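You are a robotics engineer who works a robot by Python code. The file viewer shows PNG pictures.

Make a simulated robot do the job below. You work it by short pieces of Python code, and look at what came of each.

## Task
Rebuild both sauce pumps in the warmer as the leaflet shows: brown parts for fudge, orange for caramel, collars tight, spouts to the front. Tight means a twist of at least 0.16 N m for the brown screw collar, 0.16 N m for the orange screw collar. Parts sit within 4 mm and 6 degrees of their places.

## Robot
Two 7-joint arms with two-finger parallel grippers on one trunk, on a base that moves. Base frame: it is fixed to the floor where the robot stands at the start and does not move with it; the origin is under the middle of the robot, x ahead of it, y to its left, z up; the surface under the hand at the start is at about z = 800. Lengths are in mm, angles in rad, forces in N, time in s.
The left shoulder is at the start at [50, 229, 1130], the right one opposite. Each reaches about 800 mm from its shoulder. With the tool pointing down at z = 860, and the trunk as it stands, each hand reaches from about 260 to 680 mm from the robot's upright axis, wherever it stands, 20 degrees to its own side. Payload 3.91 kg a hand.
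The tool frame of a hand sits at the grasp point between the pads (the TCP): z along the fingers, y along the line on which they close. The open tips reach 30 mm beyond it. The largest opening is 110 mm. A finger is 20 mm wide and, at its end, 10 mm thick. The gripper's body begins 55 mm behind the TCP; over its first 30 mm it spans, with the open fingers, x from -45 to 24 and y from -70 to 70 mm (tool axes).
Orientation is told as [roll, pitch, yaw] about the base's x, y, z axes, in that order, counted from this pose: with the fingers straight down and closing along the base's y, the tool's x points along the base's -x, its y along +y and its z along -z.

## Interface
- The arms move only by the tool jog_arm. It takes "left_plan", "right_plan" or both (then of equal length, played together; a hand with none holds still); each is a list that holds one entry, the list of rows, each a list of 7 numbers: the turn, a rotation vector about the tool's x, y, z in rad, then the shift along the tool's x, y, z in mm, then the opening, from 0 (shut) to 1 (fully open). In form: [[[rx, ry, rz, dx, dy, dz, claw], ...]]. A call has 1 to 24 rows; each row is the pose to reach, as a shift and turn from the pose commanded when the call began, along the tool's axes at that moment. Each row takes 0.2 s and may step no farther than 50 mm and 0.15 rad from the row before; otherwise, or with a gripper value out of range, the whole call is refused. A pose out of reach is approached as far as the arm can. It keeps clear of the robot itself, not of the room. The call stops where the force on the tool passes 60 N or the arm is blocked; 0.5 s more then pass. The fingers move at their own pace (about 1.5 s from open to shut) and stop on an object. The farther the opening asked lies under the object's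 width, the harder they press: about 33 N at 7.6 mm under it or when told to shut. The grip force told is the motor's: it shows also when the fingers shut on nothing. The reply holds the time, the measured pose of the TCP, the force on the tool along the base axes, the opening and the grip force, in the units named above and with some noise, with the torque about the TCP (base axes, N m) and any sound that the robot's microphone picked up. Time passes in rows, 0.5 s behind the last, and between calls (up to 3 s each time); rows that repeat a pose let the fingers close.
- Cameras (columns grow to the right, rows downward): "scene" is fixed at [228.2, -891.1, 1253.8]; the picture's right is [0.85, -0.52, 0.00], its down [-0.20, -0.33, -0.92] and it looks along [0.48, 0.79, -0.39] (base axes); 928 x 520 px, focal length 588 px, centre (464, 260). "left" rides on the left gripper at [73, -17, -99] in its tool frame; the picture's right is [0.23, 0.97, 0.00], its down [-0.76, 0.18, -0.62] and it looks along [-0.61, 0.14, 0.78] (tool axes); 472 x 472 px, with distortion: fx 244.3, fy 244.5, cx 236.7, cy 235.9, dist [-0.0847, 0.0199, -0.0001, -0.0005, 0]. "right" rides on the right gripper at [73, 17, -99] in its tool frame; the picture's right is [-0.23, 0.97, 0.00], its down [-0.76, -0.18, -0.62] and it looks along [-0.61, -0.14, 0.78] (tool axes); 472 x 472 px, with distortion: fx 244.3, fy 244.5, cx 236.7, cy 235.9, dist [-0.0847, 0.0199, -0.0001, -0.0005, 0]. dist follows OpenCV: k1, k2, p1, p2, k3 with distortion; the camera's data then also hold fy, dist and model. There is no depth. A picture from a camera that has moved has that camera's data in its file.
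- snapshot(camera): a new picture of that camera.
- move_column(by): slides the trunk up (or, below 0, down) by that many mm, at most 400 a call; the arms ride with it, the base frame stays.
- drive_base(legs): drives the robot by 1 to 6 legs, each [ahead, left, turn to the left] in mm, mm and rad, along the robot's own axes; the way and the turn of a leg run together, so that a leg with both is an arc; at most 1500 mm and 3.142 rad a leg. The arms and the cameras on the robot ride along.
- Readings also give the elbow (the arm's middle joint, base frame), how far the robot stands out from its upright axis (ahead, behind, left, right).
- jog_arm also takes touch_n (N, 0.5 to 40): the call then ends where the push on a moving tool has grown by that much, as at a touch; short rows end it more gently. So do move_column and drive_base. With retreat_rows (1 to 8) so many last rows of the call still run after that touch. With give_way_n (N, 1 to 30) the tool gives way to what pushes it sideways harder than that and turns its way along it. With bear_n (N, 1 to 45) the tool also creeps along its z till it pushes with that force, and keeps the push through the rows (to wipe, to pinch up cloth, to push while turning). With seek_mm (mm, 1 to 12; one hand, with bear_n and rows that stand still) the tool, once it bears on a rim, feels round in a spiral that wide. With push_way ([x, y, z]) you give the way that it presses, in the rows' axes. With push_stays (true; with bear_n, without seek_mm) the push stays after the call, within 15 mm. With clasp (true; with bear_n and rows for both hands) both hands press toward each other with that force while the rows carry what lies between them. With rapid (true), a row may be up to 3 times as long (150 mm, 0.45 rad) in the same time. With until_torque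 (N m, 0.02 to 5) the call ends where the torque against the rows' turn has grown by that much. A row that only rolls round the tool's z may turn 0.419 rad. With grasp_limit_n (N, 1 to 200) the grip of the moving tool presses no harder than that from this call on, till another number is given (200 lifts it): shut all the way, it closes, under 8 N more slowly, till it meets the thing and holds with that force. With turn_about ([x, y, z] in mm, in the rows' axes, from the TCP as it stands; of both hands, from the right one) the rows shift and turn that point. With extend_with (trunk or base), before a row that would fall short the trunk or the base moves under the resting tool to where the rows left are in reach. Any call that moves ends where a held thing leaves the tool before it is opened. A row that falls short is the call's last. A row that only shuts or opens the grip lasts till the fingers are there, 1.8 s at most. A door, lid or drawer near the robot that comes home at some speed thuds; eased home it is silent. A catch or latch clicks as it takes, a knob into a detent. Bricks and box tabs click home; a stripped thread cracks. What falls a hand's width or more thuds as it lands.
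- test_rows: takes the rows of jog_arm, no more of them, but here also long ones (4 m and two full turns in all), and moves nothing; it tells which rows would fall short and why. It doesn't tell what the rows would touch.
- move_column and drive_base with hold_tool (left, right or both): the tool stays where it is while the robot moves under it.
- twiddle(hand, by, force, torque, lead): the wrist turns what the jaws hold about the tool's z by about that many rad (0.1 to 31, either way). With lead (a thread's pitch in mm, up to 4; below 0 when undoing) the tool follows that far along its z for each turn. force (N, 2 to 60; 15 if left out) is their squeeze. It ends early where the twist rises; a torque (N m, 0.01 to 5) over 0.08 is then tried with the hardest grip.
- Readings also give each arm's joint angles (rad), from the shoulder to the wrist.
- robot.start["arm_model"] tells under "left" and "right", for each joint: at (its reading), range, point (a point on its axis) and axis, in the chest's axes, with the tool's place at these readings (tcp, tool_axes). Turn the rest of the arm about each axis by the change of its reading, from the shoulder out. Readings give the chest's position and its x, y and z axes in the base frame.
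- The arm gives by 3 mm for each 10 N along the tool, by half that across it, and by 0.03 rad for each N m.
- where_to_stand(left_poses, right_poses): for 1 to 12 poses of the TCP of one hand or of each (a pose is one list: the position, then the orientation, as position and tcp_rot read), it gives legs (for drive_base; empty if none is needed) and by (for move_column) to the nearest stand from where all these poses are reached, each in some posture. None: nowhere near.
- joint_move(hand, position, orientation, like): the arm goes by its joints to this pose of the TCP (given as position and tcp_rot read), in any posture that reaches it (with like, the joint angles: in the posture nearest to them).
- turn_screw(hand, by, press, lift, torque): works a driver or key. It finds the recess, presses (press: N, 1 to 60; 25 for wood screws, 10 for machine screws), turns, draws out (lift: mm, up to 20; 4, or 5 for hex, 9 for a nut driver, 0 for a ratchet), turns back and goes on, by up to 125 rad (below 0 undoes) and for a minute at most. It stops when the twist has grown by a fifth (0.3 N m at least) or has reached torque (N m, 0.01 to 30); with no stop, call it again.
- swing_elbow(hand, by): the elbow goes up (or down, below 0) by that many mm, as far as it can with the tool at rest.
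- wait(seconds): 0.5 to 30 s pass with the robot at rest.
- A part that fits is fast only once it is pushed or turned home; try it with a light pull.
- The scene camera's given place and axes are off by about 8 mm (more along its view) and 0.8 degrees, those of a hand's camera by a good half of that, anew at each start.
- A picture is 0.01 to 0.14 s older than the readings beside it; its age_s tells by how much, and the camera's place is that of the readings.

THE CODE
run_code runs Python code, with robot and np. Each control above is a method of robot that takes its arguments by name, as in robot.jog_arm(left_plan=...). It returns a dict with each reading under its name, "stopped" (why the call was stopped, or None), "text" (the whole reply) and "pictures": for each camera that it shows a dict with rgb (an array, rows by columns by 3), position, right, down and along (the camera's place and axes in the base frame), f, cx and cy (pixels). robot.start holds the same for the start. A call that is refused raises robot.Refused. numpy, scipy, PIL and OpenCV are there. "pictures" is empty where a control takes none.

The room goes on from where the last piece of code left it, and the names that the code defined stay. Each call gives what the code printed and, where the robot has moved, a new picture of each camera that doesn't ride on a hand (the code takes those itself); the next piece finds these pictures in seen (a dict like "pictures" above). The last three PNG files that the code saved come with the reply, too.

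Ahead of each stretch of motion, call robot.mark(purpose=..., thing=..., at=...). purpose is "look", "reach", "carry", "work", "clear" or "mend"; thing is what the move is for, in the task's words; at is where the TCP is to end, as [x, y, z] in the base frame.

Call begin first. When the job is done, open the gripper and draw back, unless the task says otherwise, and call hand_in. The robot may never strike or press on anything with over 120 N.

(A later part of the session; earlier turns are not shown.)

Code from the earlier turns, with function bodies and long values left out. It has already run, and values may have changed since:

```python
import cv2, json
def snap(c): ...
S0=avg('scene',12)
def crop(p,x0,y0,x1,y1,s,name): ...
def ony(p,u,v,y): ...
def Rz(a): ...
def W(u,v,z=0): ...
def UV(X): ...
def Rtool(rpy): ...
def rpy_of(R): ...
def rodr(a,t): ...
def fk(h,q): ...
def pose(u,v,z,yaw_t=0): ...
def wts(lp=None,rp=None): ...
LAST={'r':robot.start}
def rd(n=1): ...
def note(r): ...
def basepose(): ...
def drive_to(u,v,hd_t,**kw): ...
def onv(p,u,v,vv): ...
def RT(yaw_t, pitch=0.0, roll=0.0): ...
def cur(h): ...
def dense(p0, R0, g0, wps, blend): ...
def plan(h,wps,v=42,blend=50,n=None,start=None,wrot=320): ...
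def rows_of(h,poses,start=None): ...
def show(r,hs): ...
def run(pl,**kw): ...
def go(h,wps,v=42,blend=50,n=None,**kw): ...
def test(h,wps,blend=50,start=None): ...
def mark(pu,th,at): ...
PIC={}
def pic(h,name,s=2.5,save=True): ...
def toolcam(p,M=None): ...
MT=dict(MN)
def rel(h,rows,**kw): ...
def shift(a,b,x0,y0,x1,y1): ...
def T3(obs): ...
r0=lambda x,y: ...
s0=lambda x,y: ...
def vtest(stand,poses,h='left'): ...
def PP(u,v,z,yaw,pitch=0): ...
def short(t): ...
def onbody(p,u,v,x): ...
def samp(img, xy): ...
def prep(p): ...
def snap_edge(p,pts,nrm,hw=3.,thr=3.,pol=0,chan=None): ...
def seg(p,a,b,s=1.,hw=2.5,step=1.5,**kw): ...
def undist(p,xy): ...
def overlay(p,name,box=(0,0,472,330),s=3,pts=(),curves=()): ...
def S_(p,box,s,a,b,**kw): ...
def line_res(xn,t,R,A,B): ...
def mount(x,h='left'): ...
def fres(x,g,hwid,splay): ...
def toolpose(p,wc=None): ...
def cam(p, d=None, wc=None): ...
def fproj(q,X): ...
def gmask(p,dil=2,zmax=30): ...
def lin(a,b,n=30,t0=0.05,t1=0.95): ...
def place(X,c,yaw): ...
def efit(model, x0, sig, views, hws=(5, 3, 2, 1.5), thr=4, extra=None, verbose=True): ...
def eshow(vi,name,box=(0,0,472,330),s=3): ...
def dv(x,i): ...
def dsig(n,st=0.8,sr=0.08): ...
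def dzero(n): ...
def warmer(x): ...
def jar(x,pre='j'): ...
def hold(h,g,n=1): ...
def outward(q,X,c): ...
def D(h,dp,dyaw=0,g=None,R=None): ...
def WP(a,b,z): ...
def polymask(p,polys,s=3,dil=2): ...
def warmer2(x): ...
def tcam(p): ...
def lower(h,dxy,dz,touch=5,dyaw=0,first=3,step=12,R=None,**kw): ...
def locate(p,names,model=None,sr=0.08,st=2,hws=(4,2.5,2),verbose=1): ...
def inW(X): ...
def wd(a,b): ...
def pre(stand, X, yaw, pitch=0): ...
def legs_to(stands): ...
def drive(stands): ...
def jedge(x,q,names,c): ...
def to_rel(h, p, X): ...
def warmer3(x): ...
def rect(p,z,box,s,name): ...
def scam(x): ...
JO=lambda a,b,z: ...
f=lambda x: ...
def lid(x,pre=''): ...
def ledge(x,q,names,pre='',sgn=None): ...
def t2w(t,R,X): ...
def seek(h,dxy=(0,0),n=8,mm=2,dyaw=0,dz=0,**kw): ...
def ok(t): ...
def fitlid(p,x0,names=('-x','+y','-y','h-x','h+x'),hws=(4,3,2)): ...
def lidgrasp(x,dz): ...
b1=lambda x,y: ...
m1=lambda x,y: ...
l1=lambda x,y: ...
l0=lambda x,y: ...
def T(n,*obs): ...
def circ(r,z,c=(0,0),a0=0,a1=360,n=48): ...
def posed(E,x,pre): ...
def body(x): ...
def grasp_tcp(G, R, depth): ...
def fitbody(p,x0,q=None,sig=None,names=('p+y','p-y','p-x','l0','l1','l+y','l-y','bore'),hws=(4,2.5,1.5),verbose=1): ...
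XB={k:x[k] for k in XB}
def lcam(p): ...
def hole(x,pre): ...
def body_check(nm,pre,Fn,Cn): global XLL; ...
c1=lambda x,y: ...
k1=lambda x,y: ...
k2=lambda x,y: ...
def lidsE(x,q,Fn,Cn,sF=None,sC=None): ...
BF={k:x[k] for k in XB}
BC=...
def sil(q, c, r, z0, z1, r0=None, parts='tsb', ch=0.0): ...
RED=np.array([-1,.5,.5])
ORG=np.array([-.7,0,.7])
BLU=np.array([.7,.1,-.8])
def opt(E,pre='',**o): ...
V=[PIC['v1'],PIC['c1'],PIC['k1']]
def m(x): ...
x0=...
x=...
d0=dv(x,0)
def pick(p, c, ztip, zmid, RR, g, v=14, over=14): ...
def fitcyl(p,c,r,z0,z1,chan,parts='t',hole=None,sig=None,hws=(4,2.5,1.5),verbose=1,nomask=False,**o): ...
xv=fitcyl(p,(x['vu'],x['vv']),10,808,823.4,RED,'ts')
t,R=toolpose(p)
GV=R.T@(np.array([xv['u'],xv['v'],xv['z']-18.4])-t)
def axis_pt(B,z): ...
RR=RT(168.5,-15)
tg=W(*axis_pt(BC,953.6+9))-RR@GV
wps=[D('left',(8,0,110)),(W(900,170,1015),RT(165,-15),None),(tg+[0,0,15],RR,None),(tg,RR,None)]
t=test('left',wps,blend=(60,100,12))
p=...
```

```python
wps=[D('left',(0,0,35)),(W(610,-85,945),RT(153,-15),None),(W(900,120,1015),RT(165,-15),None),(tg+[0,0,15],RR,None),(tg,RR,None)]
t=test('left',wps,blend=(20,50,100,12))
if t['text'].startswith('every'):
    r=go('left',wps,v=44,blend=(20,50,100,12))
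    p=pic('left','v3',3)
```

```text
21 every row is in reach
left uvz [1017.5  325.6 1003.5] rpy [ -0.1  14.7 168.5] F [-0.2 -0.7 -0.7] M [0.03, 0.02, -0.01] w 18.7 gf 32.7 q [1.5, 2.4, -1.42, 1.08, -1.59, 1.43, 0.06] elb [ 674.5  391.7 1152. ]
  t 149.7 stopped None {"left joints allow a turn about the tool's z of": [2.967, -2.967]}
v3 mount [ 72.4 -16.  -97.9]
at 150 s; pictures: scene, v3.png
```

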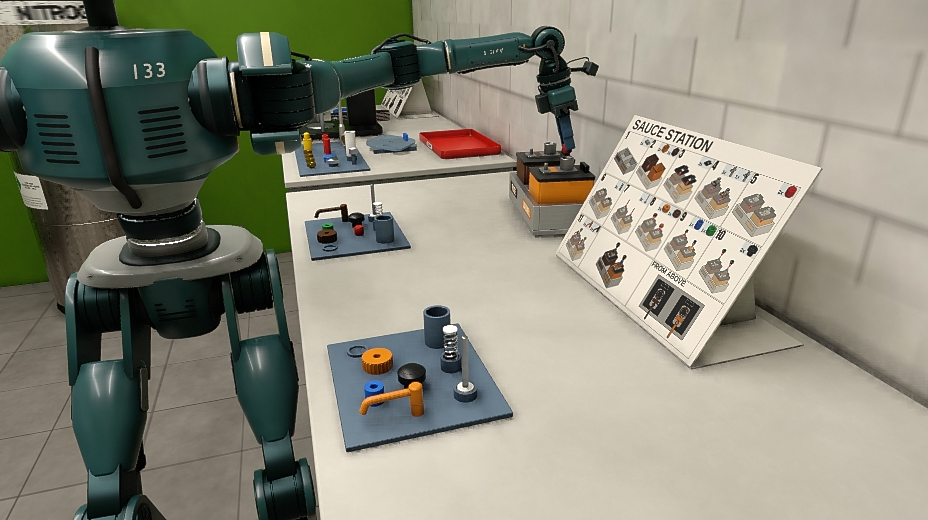

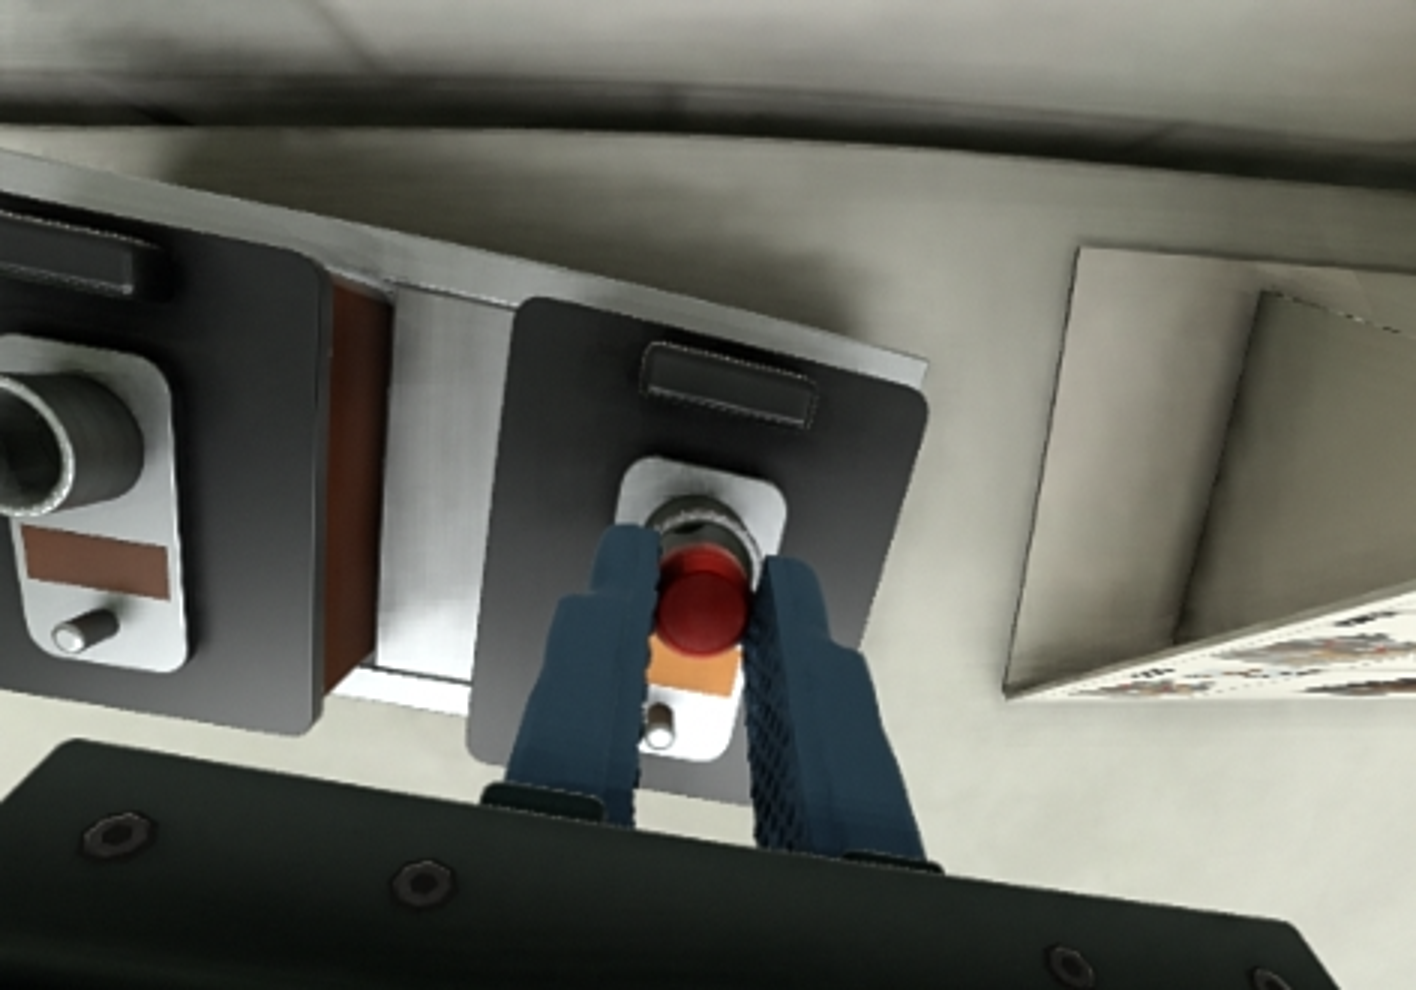

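```python
PUMP={'F':dict(BF),'C':dict(BC)}
def held_hull(p,Gt,r,z0,z1):
    t,R=toolpose(p);c=t+R@Gt
    X=np.vstack([circ(r,c[2]+z,c[:2],n=24) for z in (z0,z1)]);return cv2.convexHull(fproj(cam(p),X).astype(np.float32))[:,0]
def static_hull(p,c,r,z0,z1):
    X=np.vstack([circ(r,z,c[:2],n=24) for z in (z0,z1)]);return cv2.convexHull(fproj(cam(p),X).astype(np.float32))[:,0]
def pump_locate(p,pre,hulls=(),bn=('p+y','p-y','p+x','p-x','l1','l-y','l+y','bore'),ln=('+x','+y','-y','-x'),verbose=1,name='a.png',hws=(5,3,2,1.5)):
    B=PUMP[pre];q=cam(p);p['mask']=polymask(p,list(hulls),s=1,dil=1)
    neck=np.zeros((472,472),np.uint8);cv2.fillPoly(neck,[np.round(static_hull(p,(B['bu'],B['bv']),17,B['bz'],B['bz']+24)).astype(np.int32)],1)
    l=place([[-12,0,-6.5]],(B['bu'],B['bv'],B['bz']),B['byaw'])[0]
    x0=dict(XB);x0.update({k:B[k] for k in ('bu','bv','bz','byaw')});x0.update(br=0,bp=0,ll=124,lw=104,hs=33,ho=12,lu=l[0],lv=l[1],lz=l[2],lyaw=B['byaw'])
    def m(x):
        E=body(x);D_={k:(E[k],dict(pol=1) if k=='bore' else dict(mask=neck)) for k in bn};D_.update(ledge(x,q,ln));return [(q,D_)]
    def ex(x):
        h=hole(x,'');return [(h[0]-x['bu'])/0.5,(h[1]-x['bv'])/0.5,(x['bz']-h[2]-6.5)/0.2,(x['byaw']-x['lyaw'])/1]
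    x=efit(m,x0,dict(bu=3,bv=3,bz=2,byaw=2,lu=3,lv=3,lz=2,lyaw=2),[p],hws=hws,extra=ex,verbose=verbose)
    if name: eshow(0,name,(130,80,340,290),5)
    return x
p=PIC['v3'];x=pump_locate(p,'C',[held_hull(p,GV,11,0,21)])
t,R=toolpose(p);d=np.array([x['bu'],x['bv'],x['bz']+23.5])-(t+R@GV);print('bore - foot',d)
if np.hypot(*d[:2])<5:
    r=lower('left',d[:2],-d[2]+6,touch=4,first=3,step=8)
    p=pic('left','v4',3,False);x=pump_locate(p,'C',[held_hull(p,GV,11,0,21)],bn=('p+y','p-y','p+x','p-x','l1','l-y'))
    t,R=toolpose(p);d=np.array([x['bu'],x['bv'],x['bz']+23.5])-(t+R@GV);print('bore - foot',d)
```

```text
bu=1021.72(0.08)  bv=323.18(0.12)  bz=929.05(0.23)  byaw=-11.30(0.34)  lu=1011.13(0.06)  lv=325.86(0.07)  lz=922.49(0.18)  lyaw=-11.46(0.11)
n 138 med|r| 0.13
bore - foot [-0.4 -0.9 -9.7]
left uvz [1016.4  323.5  988. ] rpy [  0.1  14.8 168.5] F [-0.4 -1.  -0.2] M [0.03, 0.02, 0.0] w 18.7 gf 32.8 q [1.54, 2.4, -1.45, 1.1, -1.61, 1.41, 0.07] elb [ 676.6  391.9 1140.6]
  t 150.8 stopped None {"left joints allow a turn about the tool's z of": [2.967, -2.967]}
v4 mount [ 73.7 -17.2 -97.6]
bu=1021.87(0.09)  bv=322.83(0.19)  bz=929.72(0.22)  byaw=-11.31(0.29)  lu=1011.38(0.06)  lv=325.47(0.06)  lz=923.24(0.19)  lyaw=-11.44(0.09)
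n 113 med|r| 0.11
bore - foot [-0.   0.4  6.5]
at 151 s; pictures: scene, a.png
```

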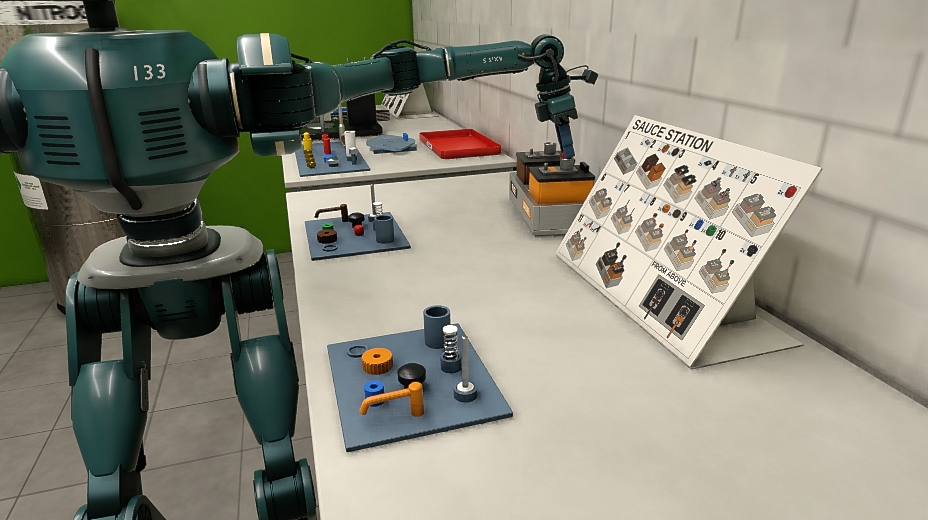

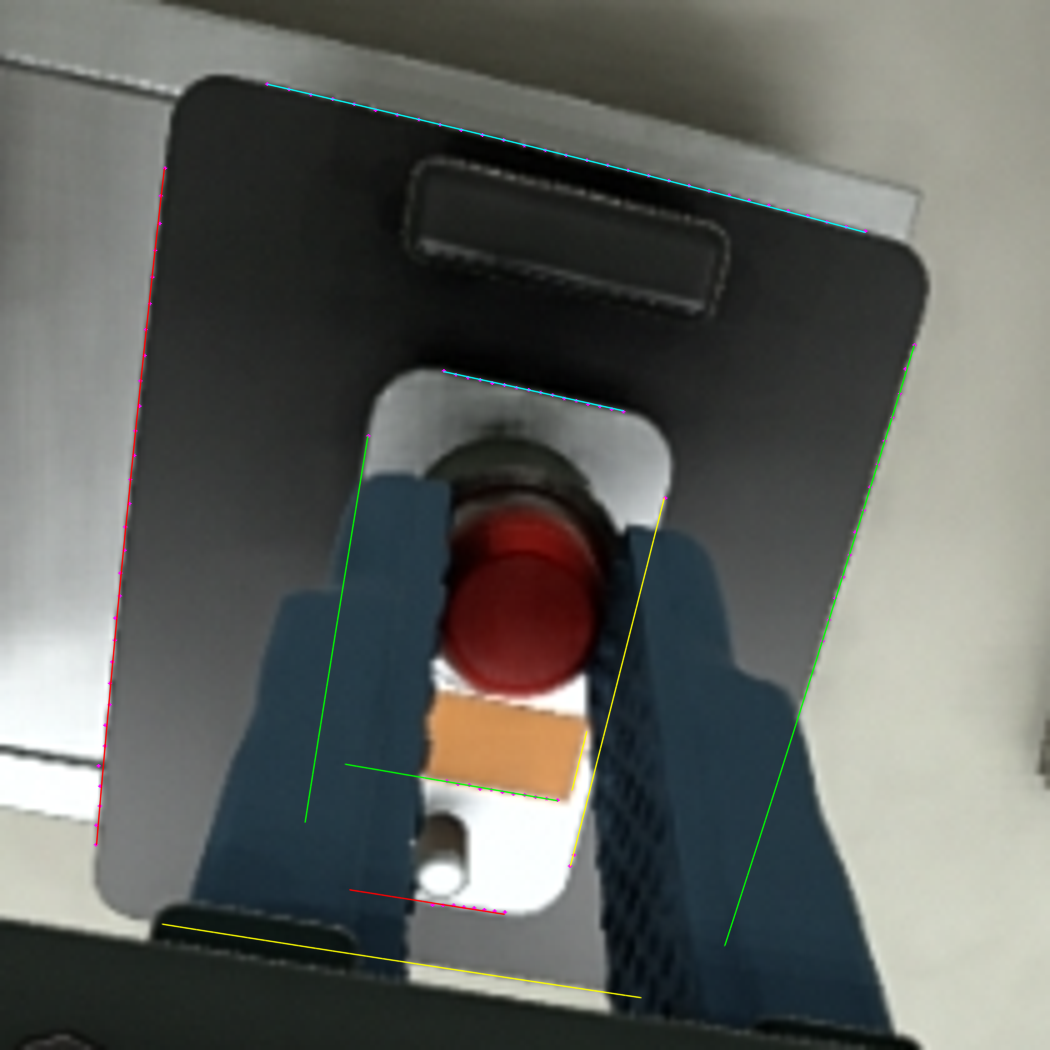

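```python
PUMP['C'].update({k:x[k] for k in ('bu','bv','bz','byaw')})
def over_bore(pre,z,RR):
    # TCP pose with the camera plumb above the bore
    B=PUMP[pre];off=UV(RR@MT['left'][0]);return W(B['bu']-off[0],B['bv']-off[1],z)
mark('clear','red valve for the caramel pump',over_bore('C',1020,RR))
r=rel('left',[[0,0,0,0,0,0,0.3]])
r=go('left',[D('left',(-3,0,16)),(over_bore('C',1020,RR),RR,0.36)],v=25,blend=10)
p=pic('left','v5',3);crop(p,190,90,290,200,9,'a.png')
```

```text
left uvz [1016.5  323.5  987.8] rpy [  0.1  14.8 168.5] F [ 0.3 -0.1  0.5] M [0.01, -0.01, -0.01] w 33.5 gf 0.1 q [1.54, 2.4, -1.45, 1.1, -1.62, 1.41, 0.07] elb [ 676.6  391.9 1140.6]
  t 151.4 stopped None {'left_mean force': [-0.19, -0.19, -0.23], 'right_mean force': [0.31, -0.11, -0.34], "left joints allow a turn about the tool's z of": [2.967, -2.967], 'heard': 'thud'}
left uvz [ 980.2  314.5 1018.6] rpy [ -0.1  15.  168.5] F [ 0.   0.  -0.3] M [-0.0, -0.02, -0.02] w 39.6 gf 0.1 q [1.48, 2.52, -1.38, 1.31, -1.59, 1.46, 0.18] elb [ 652.   417.2 1158.7]
  t 152.9 stopped None {"left joints allow a turn about the tool's z of": [3.142, -2.793]}
v5 mount [ 73.9 -17.2 -98. ]
at 153 s; pictures: scene, v5.png, a.png
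```

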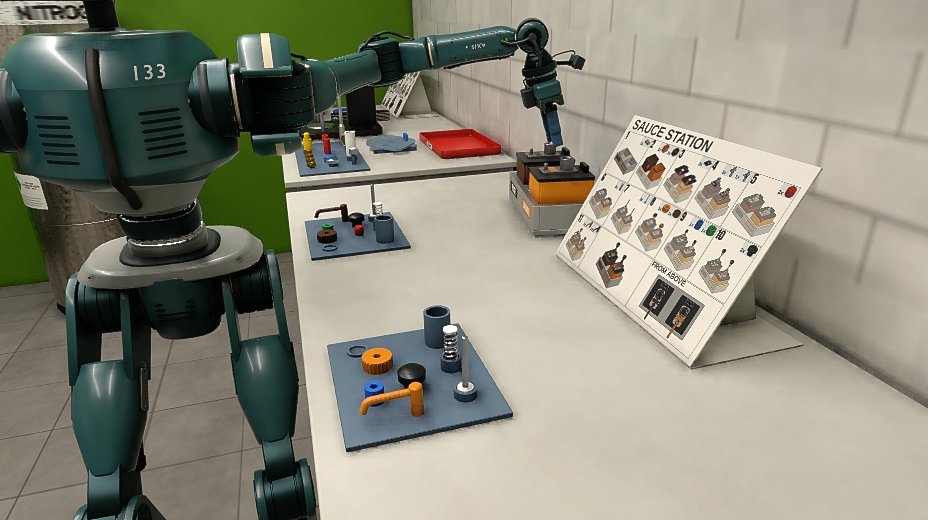

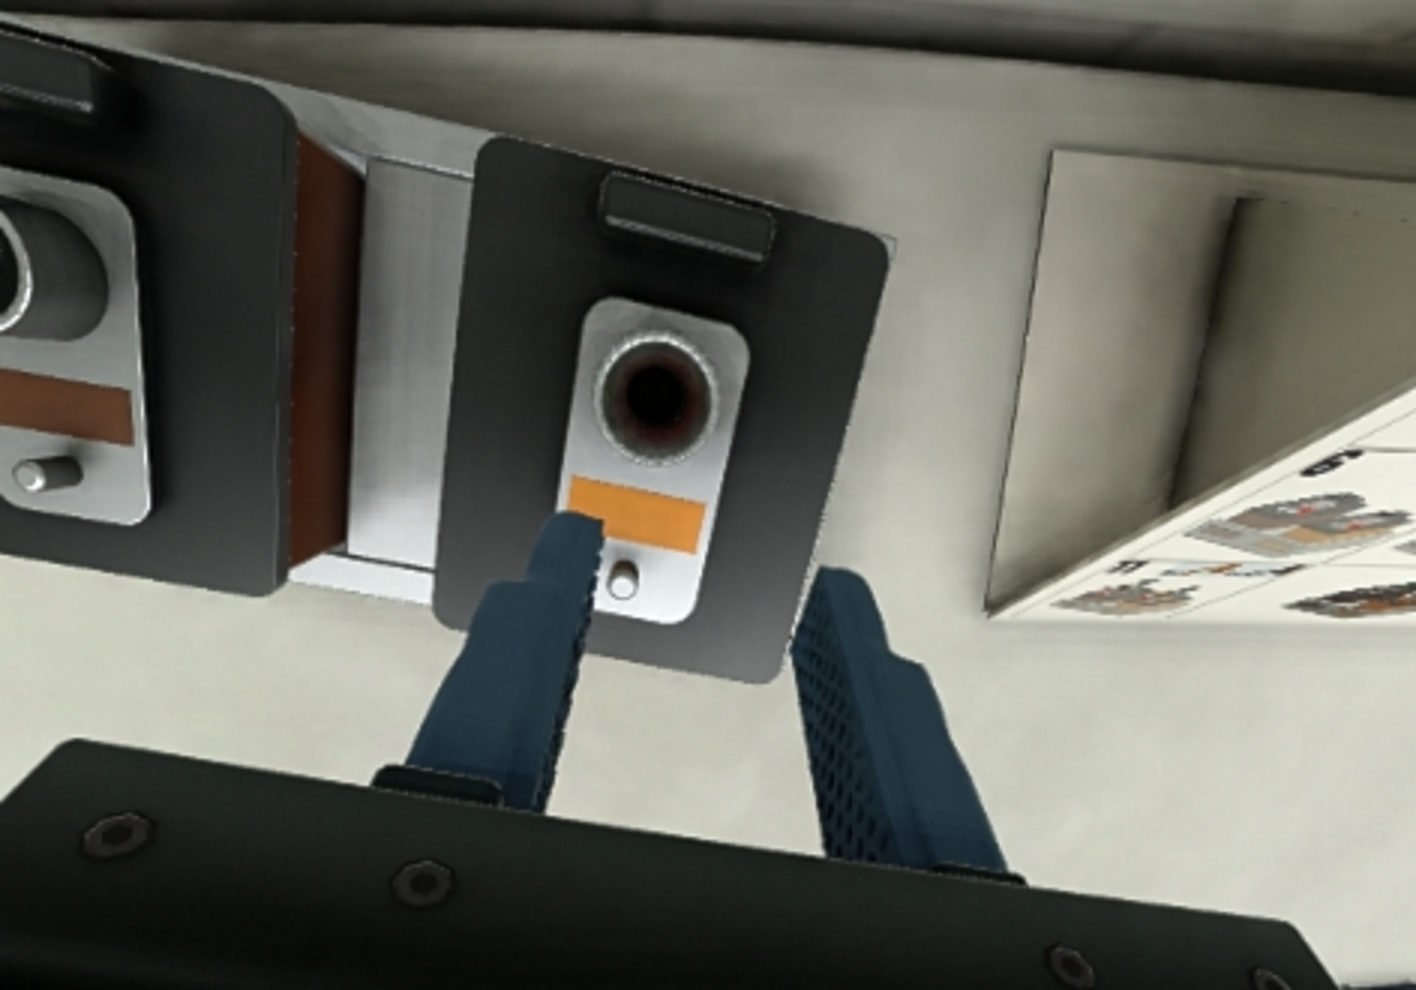

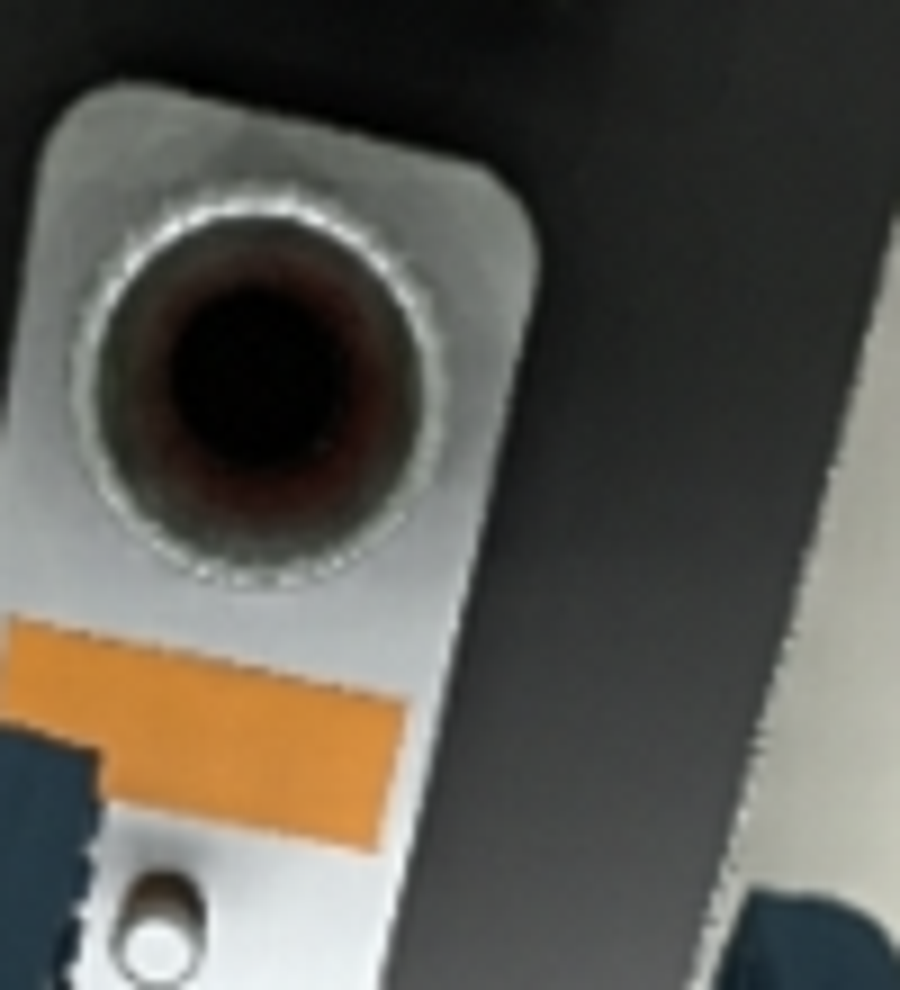

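```python
import inspect
SB=(226,695,-90)
for yaw in (180,168.5,150):
    RR=RT(yaw,-15)
    hv=grasp_tcp((574.1,394.6,846),RR,30)
    print(yaw,hv, ok(vtest(SB+(1130,),[PP(hv[0],hv[1],935,yaw,-15),PP(*hv,yaw,-15),PP(hv[0],hv[1],845,yaw,-15)])))
RR=RT(168.5,-15);hv=grasp_tcp((574.1,394.6,846),RR,30)
p1,R1=pre(SB,(hv[0],hv[1],925),168.5,-15);print(UV(p1))
test('left',[(W(900,150,1015),RR,0.36),(p1,R1,0.36)],blend=120)
print(LAST['r']['left_joint angles'])
print(robot.start['arm_model']['left'])
```

```text
180 [566.3 394.6 875. ] : row 1 (row 1: joint 4 at its end ); short by 144.0 mm and 0.052 rad; another posture of the arm re
168.5 [566.5 396.1 875. ] : row 1, 2 (row 1: joint 4 at its end ); short by 179.0 mm and 0.0 rad; another posture of the arm r
150 [567.4 398.5 875. ] : row 1, 2, 3 (row 1: joint 2, 6 at its end ); short by 380.0 mm and 0.227 rad; another posture of t
[562.1 -70.8 925. ]
17 every row is in reach
[1.485, 2.517, -1.384, 1.314, -1.587, 1.464, 0.18]
{'at': [1.70047, 0.64542, -1.30219, 1.91829, -1.34792, 1.85703, -1.82195], 'range': [[-1.15192, 2.96706], [-0.40143, 2.56563], [-2.56563, 2.56563], [0.03491, 2.51327], [-2.86234, 2.86234], [-2.00713, 2.00713], [-3.00197, 3.00197]], 'point': [[50.0, 164.6, 0.0], [50.0, 229.0, 0.0], [123.7, 284.9, 9.6], [306.4, 400.1, 38.8], [347.9, 317.0, 70.2], [396.6, 127.4, 127.9], [396.6, 127.4, 72.9]], 'axis': [[0.0, -1.0, 0.0], [-0.1293, 0.0, 0.9916], [-0.7921, -0.6016, -0.1033], [0.283, -0.212, -0.9354], [-0.2387, 0.929, -0.2828], [0.9685, 0.2489, 0.0002], [-0.0003, 0.0004, 1.0]], 'slides': [False, False, False, False, False, False, False], 'tcp': [396.6, 127.4, -62.1], 'tool_axes': [[-1.0, -0.0004, -0.0003], [-0.0004, 1.0, -0.0004], [0.0003, -0.0004, -1.0]]}
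at 153 s; pictures: scene
```

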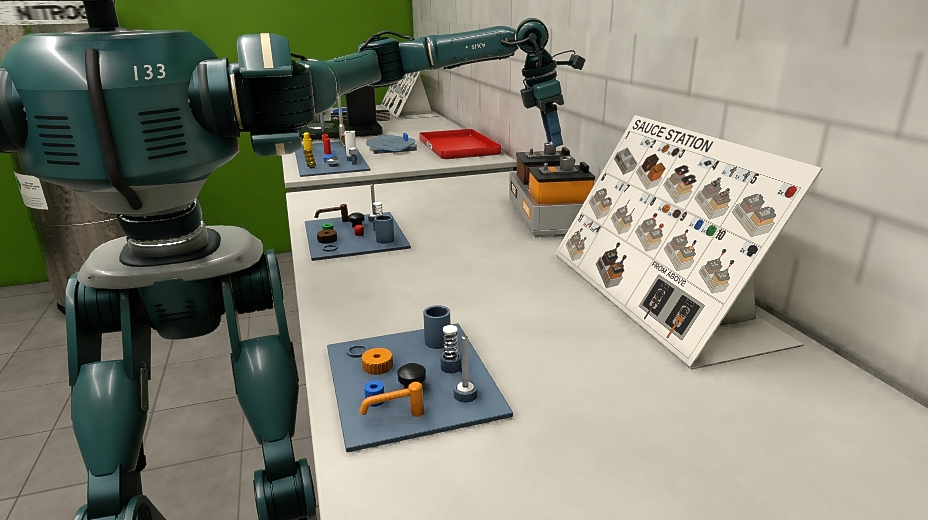

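```python
RR=RT(168.5,-15);hv=grasp_tcp((574.1,394.6,846),RR,30)
p1,R1=pre(SB,(hv[0],hv[1],925),168.5,-15)
p2,_=pre(SB,(hv[0],hv[1],843),168.5,-15)
test('left',[(W(900,150,1015),RR,0.36),(p1,R1,0.36),(p2,R1,0.36)],blend=100)
# spring pose, and fudge bore from B
for X in [(621,415,880),(621,415,960),(900,500,1040),(1043,468,1030),(1043,468,990)]:
    pass
seq=[(W(900,150,1015),RR,0.36),(p1,R1,.36)]+[pre(SB,X,168.5,-15)+(0.36,) for X in [(614,415,880),(614,415,950),(850,440,1030),(1040,468,1030),(1040,468,990)]]
test('left',seq,blend=40)
```

```text
18 every row is in reach
24 every row is in reach
at 153 s; pictures: scene
```

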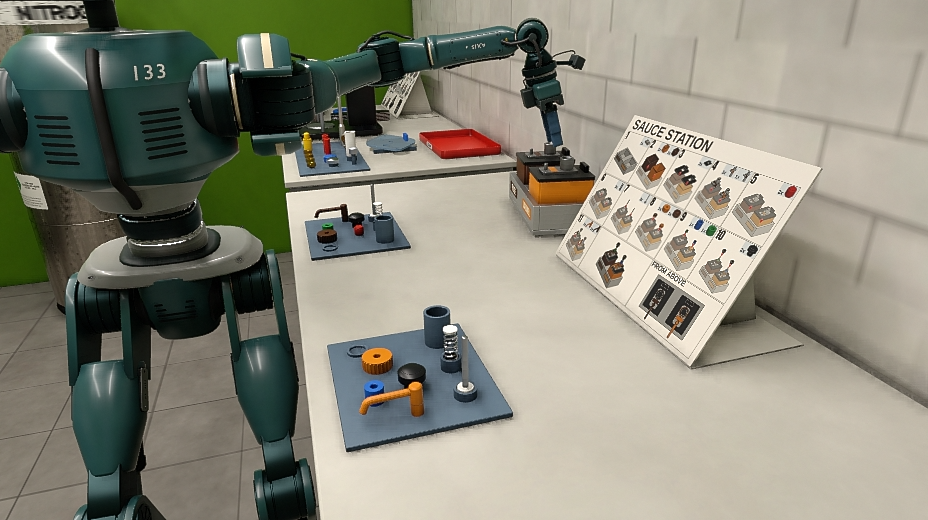

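```python
s=snap('scene');crop(s,320,295,520,455,5,'a.png');crop(s,295,175,415,265,8,'b.png');print(list(PIC.keys()))
```

```text
['w1', 'w2', 'w3', 'w4', 'L0', 'L1', 'j1', 'j2', 'j3', 'j4', 'j5', 'j6', 'j7', 'j8', 'k1', 'k2', 'k3', 'k4', 'k5', 'k6', 'l1', 'l2', 'l3', 'l4', 'l5', 'm1', 'm2', 'm3', 'm4', 'b1', 'b2', 'b3', 'b4', 'b5', 'b6', 'b7', 'c1', 'c2', 'c3', 'c4', 'c5', 'c6', 'c7', 'v1', 'v2', 'v3', 'v4', 'v5']
at 153 s; pictures: a.png, b.png
```

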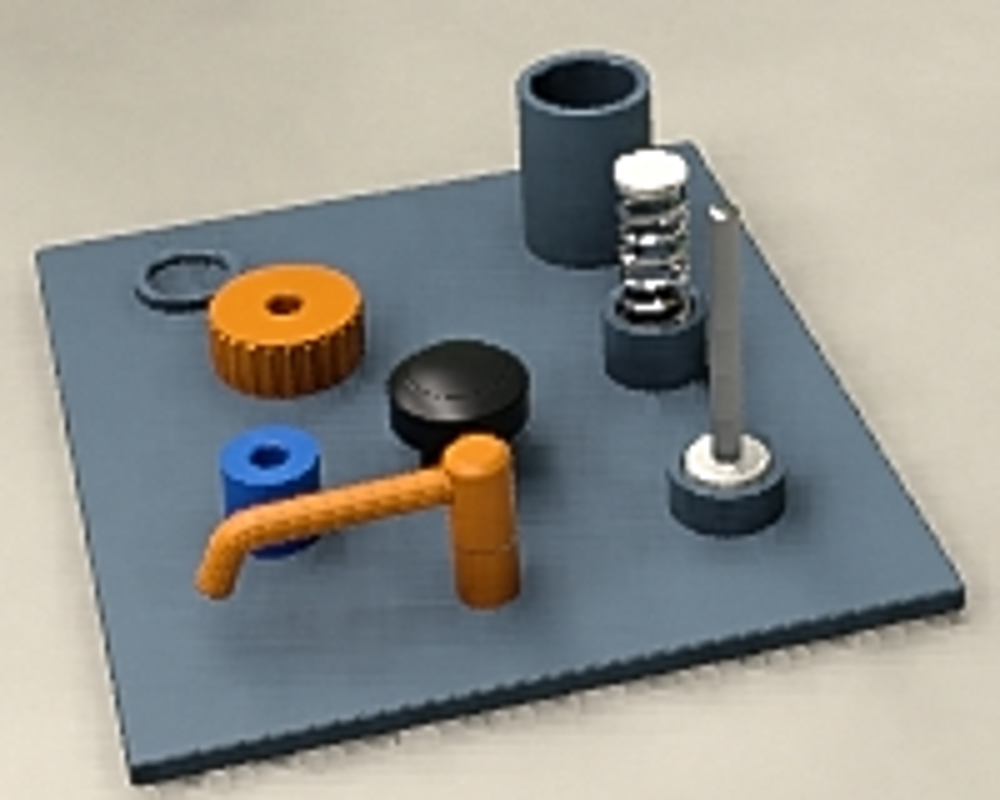

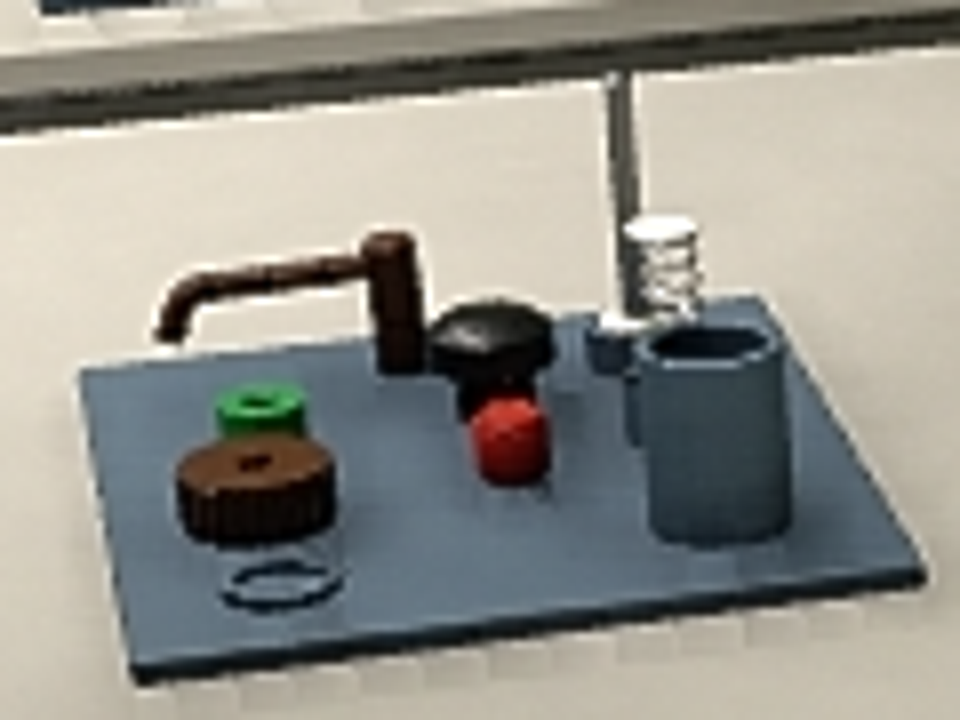

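```python
mark('reach','red valve for the fudge pump',W(hv[0],hv[1],845))
r=go('left',[(W(900,150,1015),RR,0.36),(p1,R1,0.36)],blend=100)
if not r['stopped']:
    r=drive([SB])
    p=pic('left','v6')
```

```text
left uvz [561.5 -70.6 926.2] rpy [  0.1  15.4 168.1] F [-0.7 -0.6 -0.1] M [-0.01, -0.02, 0.01] w 39.6 gf 0.0 q [1.39, 1.44, -1.48, 2.44, -1.84, 1.72, 2.36] elb [ 751.6  120.3 1123.1]
  t 156.7 stopped None {"left joints allow a turn about the tool's z of": [5.236, -0.524]}
legs [[-465.14, 2.46, 0.0]] stand [ 228.4  697.3 1131. ] -90.4
left uvz [566.4 396.8 927.2] rpy [  0.2  15.2 168. ] F [-0.2 -0.8  0.8] M [-0.01, 0.03, 0.02] w 39.6 gf 0.1 q [1.39, 1.44, -1.48, 2.44, -1.84, 1.72, 2.36] elb [ 760.   585.9 1124.7]
  t 159.8 stopped None {}
v6 mount [ 73.6 -18.  -97.3]
at 160 s; pictures: scene, v6.png
```

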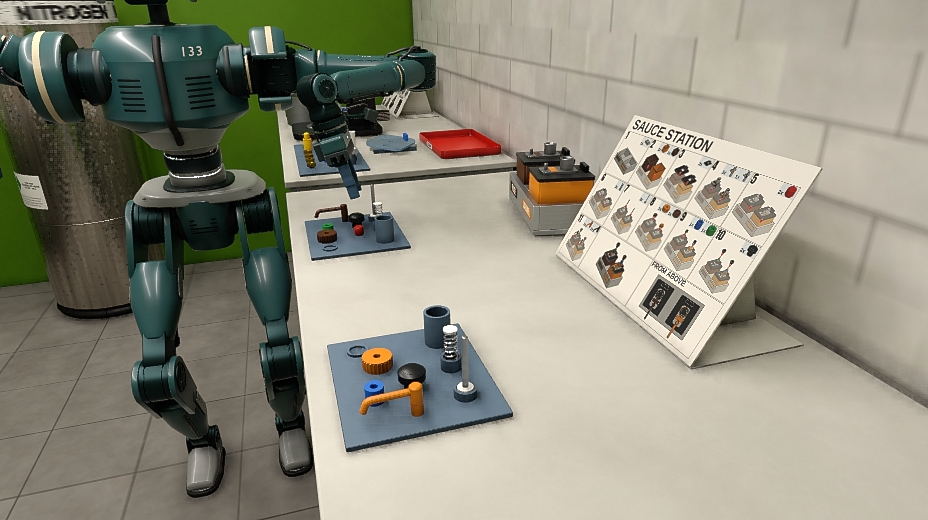

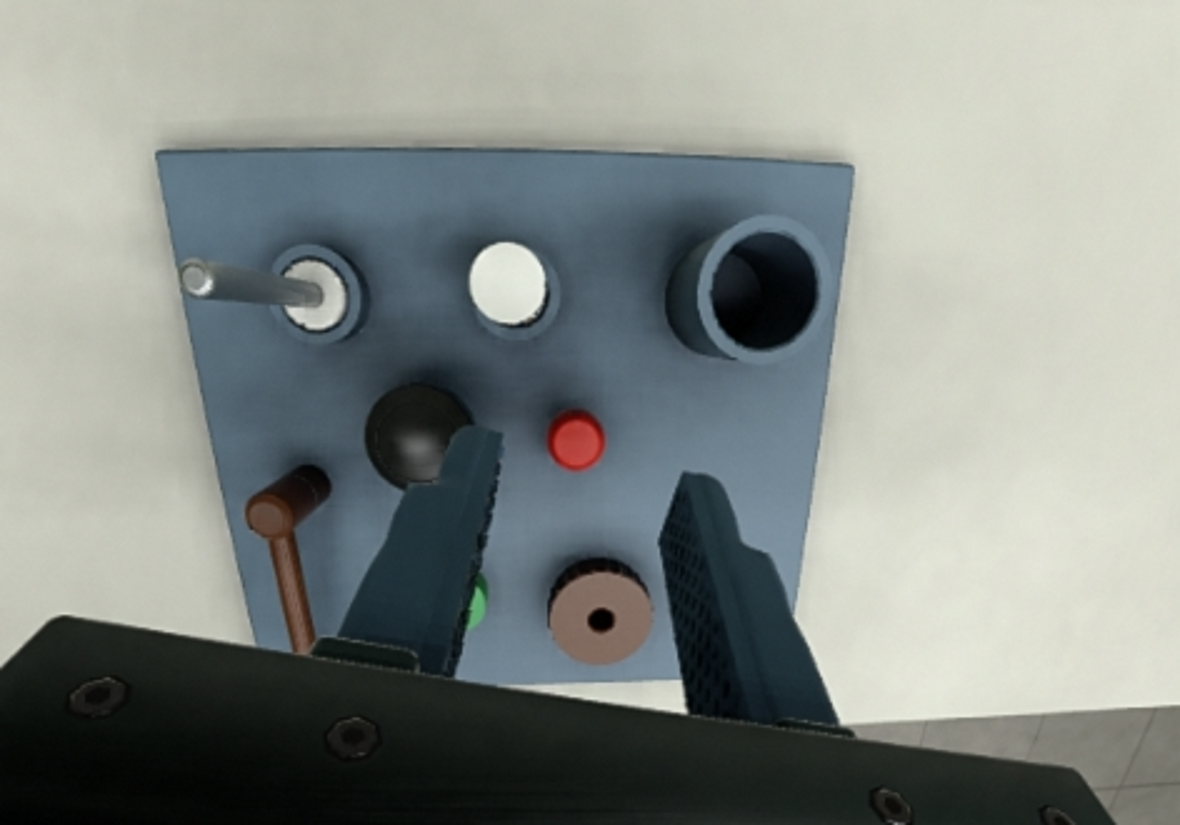

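```python
p=PIC['v6']
x=fitcyl(p,(574.1,394.6),10,805,823.4,RED,'ts',sig=dict(u=3,v=3))
eshow(0,'a.png',(170,60,300,230),6)
xs=fitcyl(p,(621,414.9),10.5,860,865.7,None,'t',sig=dict(u=3,v=3,r=1))
eshow(0,'b.png',(170,60,300,230),6)
```

```text
u=573.14(0.10)  v=394.15(0.08)
n 60 med|r| 0.15
u=620.79(0.08)  v=413.67(0.08)  r=9.65(0.06)
n 40 med|r| 0.05
at 160 s; pictures: a.png, b.png
```

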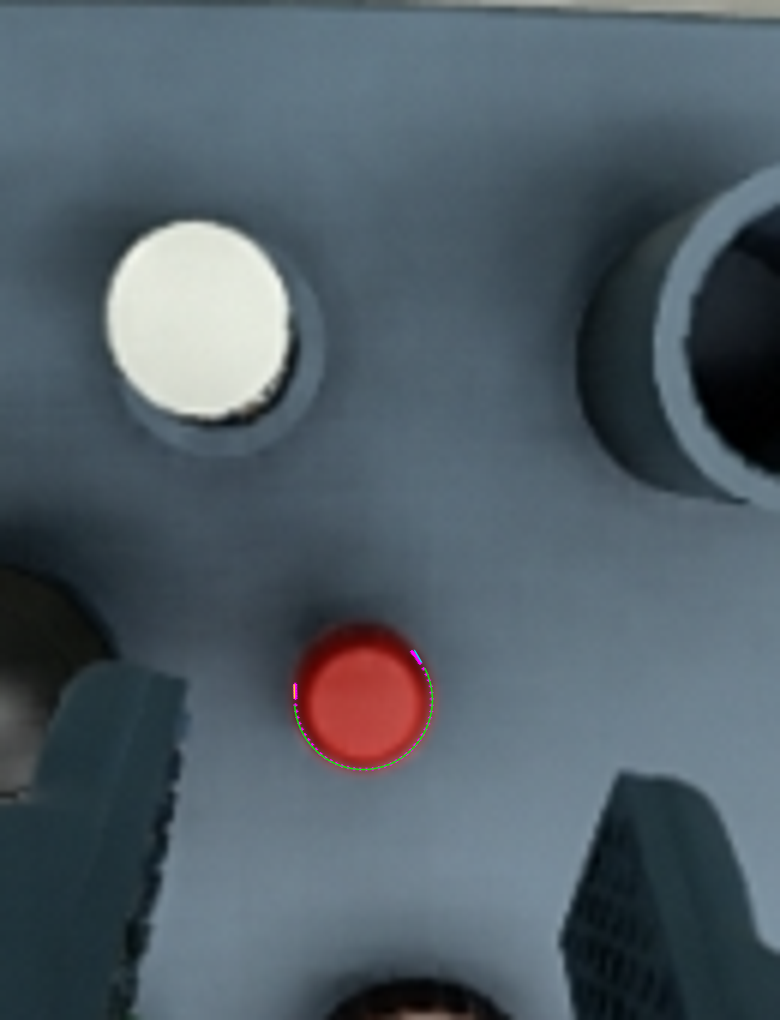

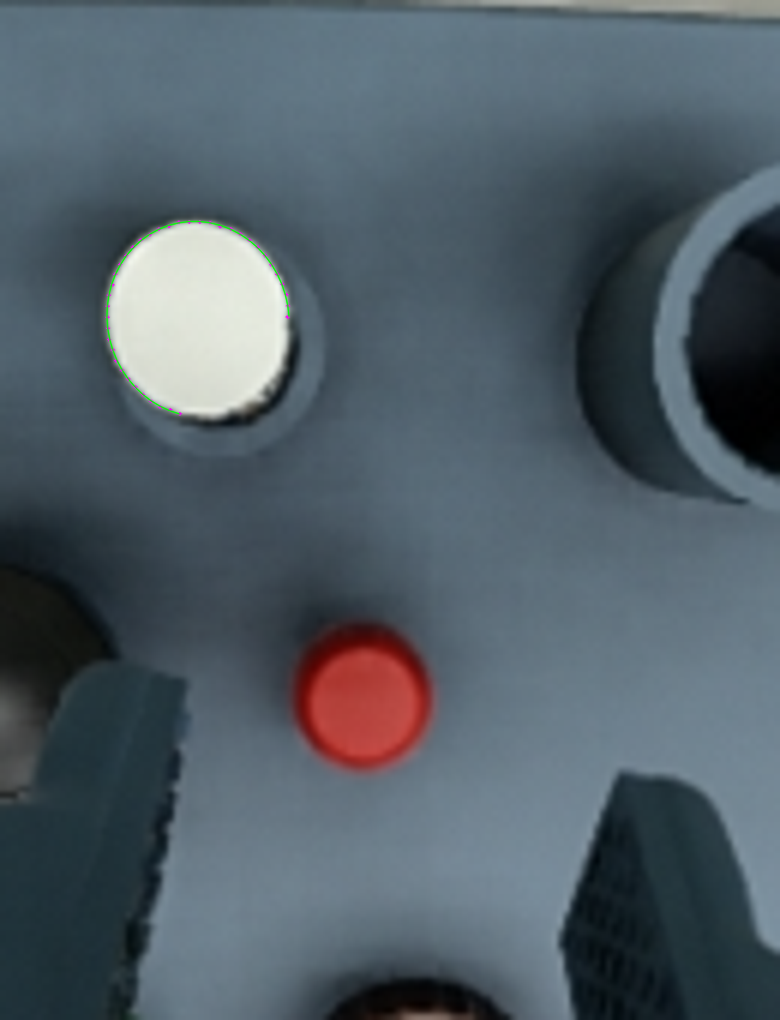

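```python
r=pick(p,(x['u'],x['v']),816,819.5,RR,0.29,v=22)
p=pic('left','v7')
```

```text
left uvz [565.5 395.7 845.5] rpy [  0.   14.9 168.5] F [ 0.6 -0.5  0.1] M [-0.03, 0.01, -0.05] w 18.6 gf 32.7 q [1.19, 1.39, -1.6, 2.36, -2.09, 1.54, 2.42] elb [ 757.1  574.2 1101.9]
  t 162.0 stopped None {"left joints allow a turn about the tool's z of": [5.411, -0.524]}
v7 mount [ 73.7 -16.4 -96.4]
at 162 s; pictures: scene, v7.png
```

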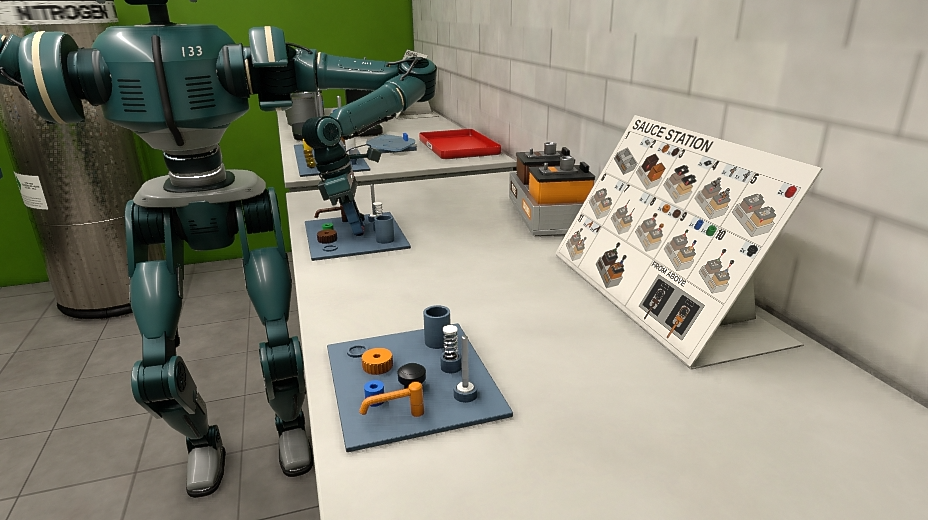

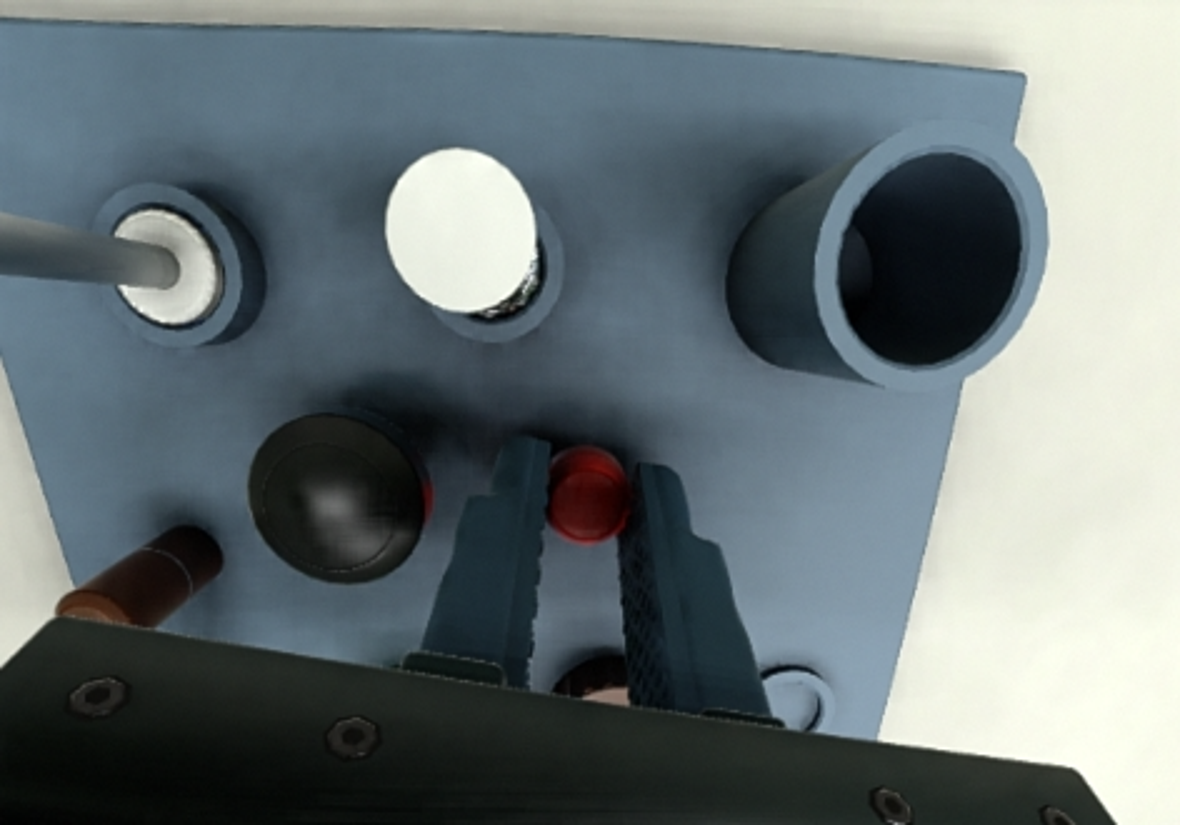

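```python
x=fitcyl(p,(573.1,394.2),10,805,823.4,RED,'t',sig=dict(u=2,v=2,z=0.5))
t,R=toolpose(p);GV=R.T@(np.array([x['u'],x['v'],x['z']-18.4])-t);print(GV)
B=PUMP['F'];print(B)
tg=W(*axis_pt(B,B['bz']+23.5+9))-RR@GV
c0=cur('left')[0]
wps=[(c0+[0,0,85],RR,0.),(W(850,440,1030),RR,0.),(tg+[0,0,25],RR,0.),(tg,RR,0.)]
test('left',wps,blend=50)
```

```text
u=572.90(0.20)  v=393.43(0.21)  z=823.39(0.50)
n 15 med|r| 0.12
[-3.4  0.5 39.8]
{'bu': np.float64(1050.1525575954547), 'bv': np.float64(468.5127736174229), 'bz': np.float64(929.8896711784432), 'byaw': np.float64(-10.464981460585259), 'br': np.float64(0.1653895996414108), 'bp': np.float64(0.05199064875829637), 'pw': np.float64(41.3979762957804), 'pf': np.float64(57.36492120034801), 'pb': np.float64(21.413799923040347), 'lbw': np.float64(36.07488214870336), 'lb0': np.float64(22.587730966065667), 'lb1': np.float64(36.55802765779239), 'po': 46, 'ri': np.float64(12.32095290569244), 'ro': 15, 'nh': np.float64(23.447708720197177), 'pr': 4, 'ph': 13}
16 every row is in reach
at 162 s; pictures: scene
```

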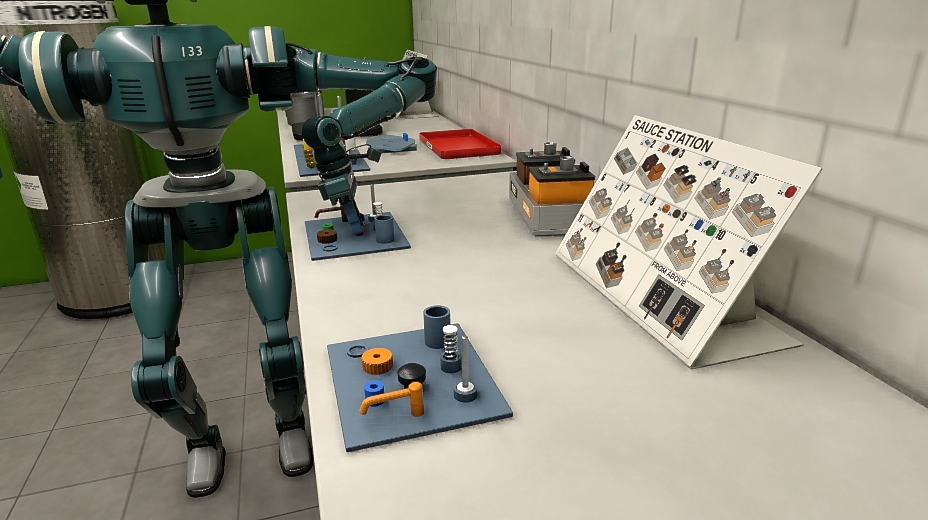

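```python
mark('carry','red valve for the fudge pump',tg-[0,0,15])
r=go('left',wps,blend=50)
p=pic('left','v8')
hh=held_hull(p,GV,11,0,20)
xb=pump_locate(p,'F',[hh])
```

```text
left uvz [1044.8  469.4 1001.8] rpy [  0.   14.9 168.5] F [-0.1 -0.8  0.4] M [-0.02, 0.01, -0.01] w 18.6 gf 33.0 q [1.43, 1.72, -1.26, 0.9, -1.8, 1.5, 0.55] elb [ 765.5  673.7 1141.3]
  t 166.4 stopped None {"left joints allow a turn about the tool's z of": [3.491, -2.443]}
v8 mount [ 71.1 -18.  -98.4]
bu=1050.45(0.09)  bv=468.14(0.14)  bz=929.30(0.23)  byaw=-10.38(0.45)  lu=1038.78(0.06)  lv=470.18(0.07)  lz=922.82(0.18)  lyaw=-10.91(0.10)
n 137 med|r| 0.12
at 166 s; pictures: scene, v8.png, a.png
```

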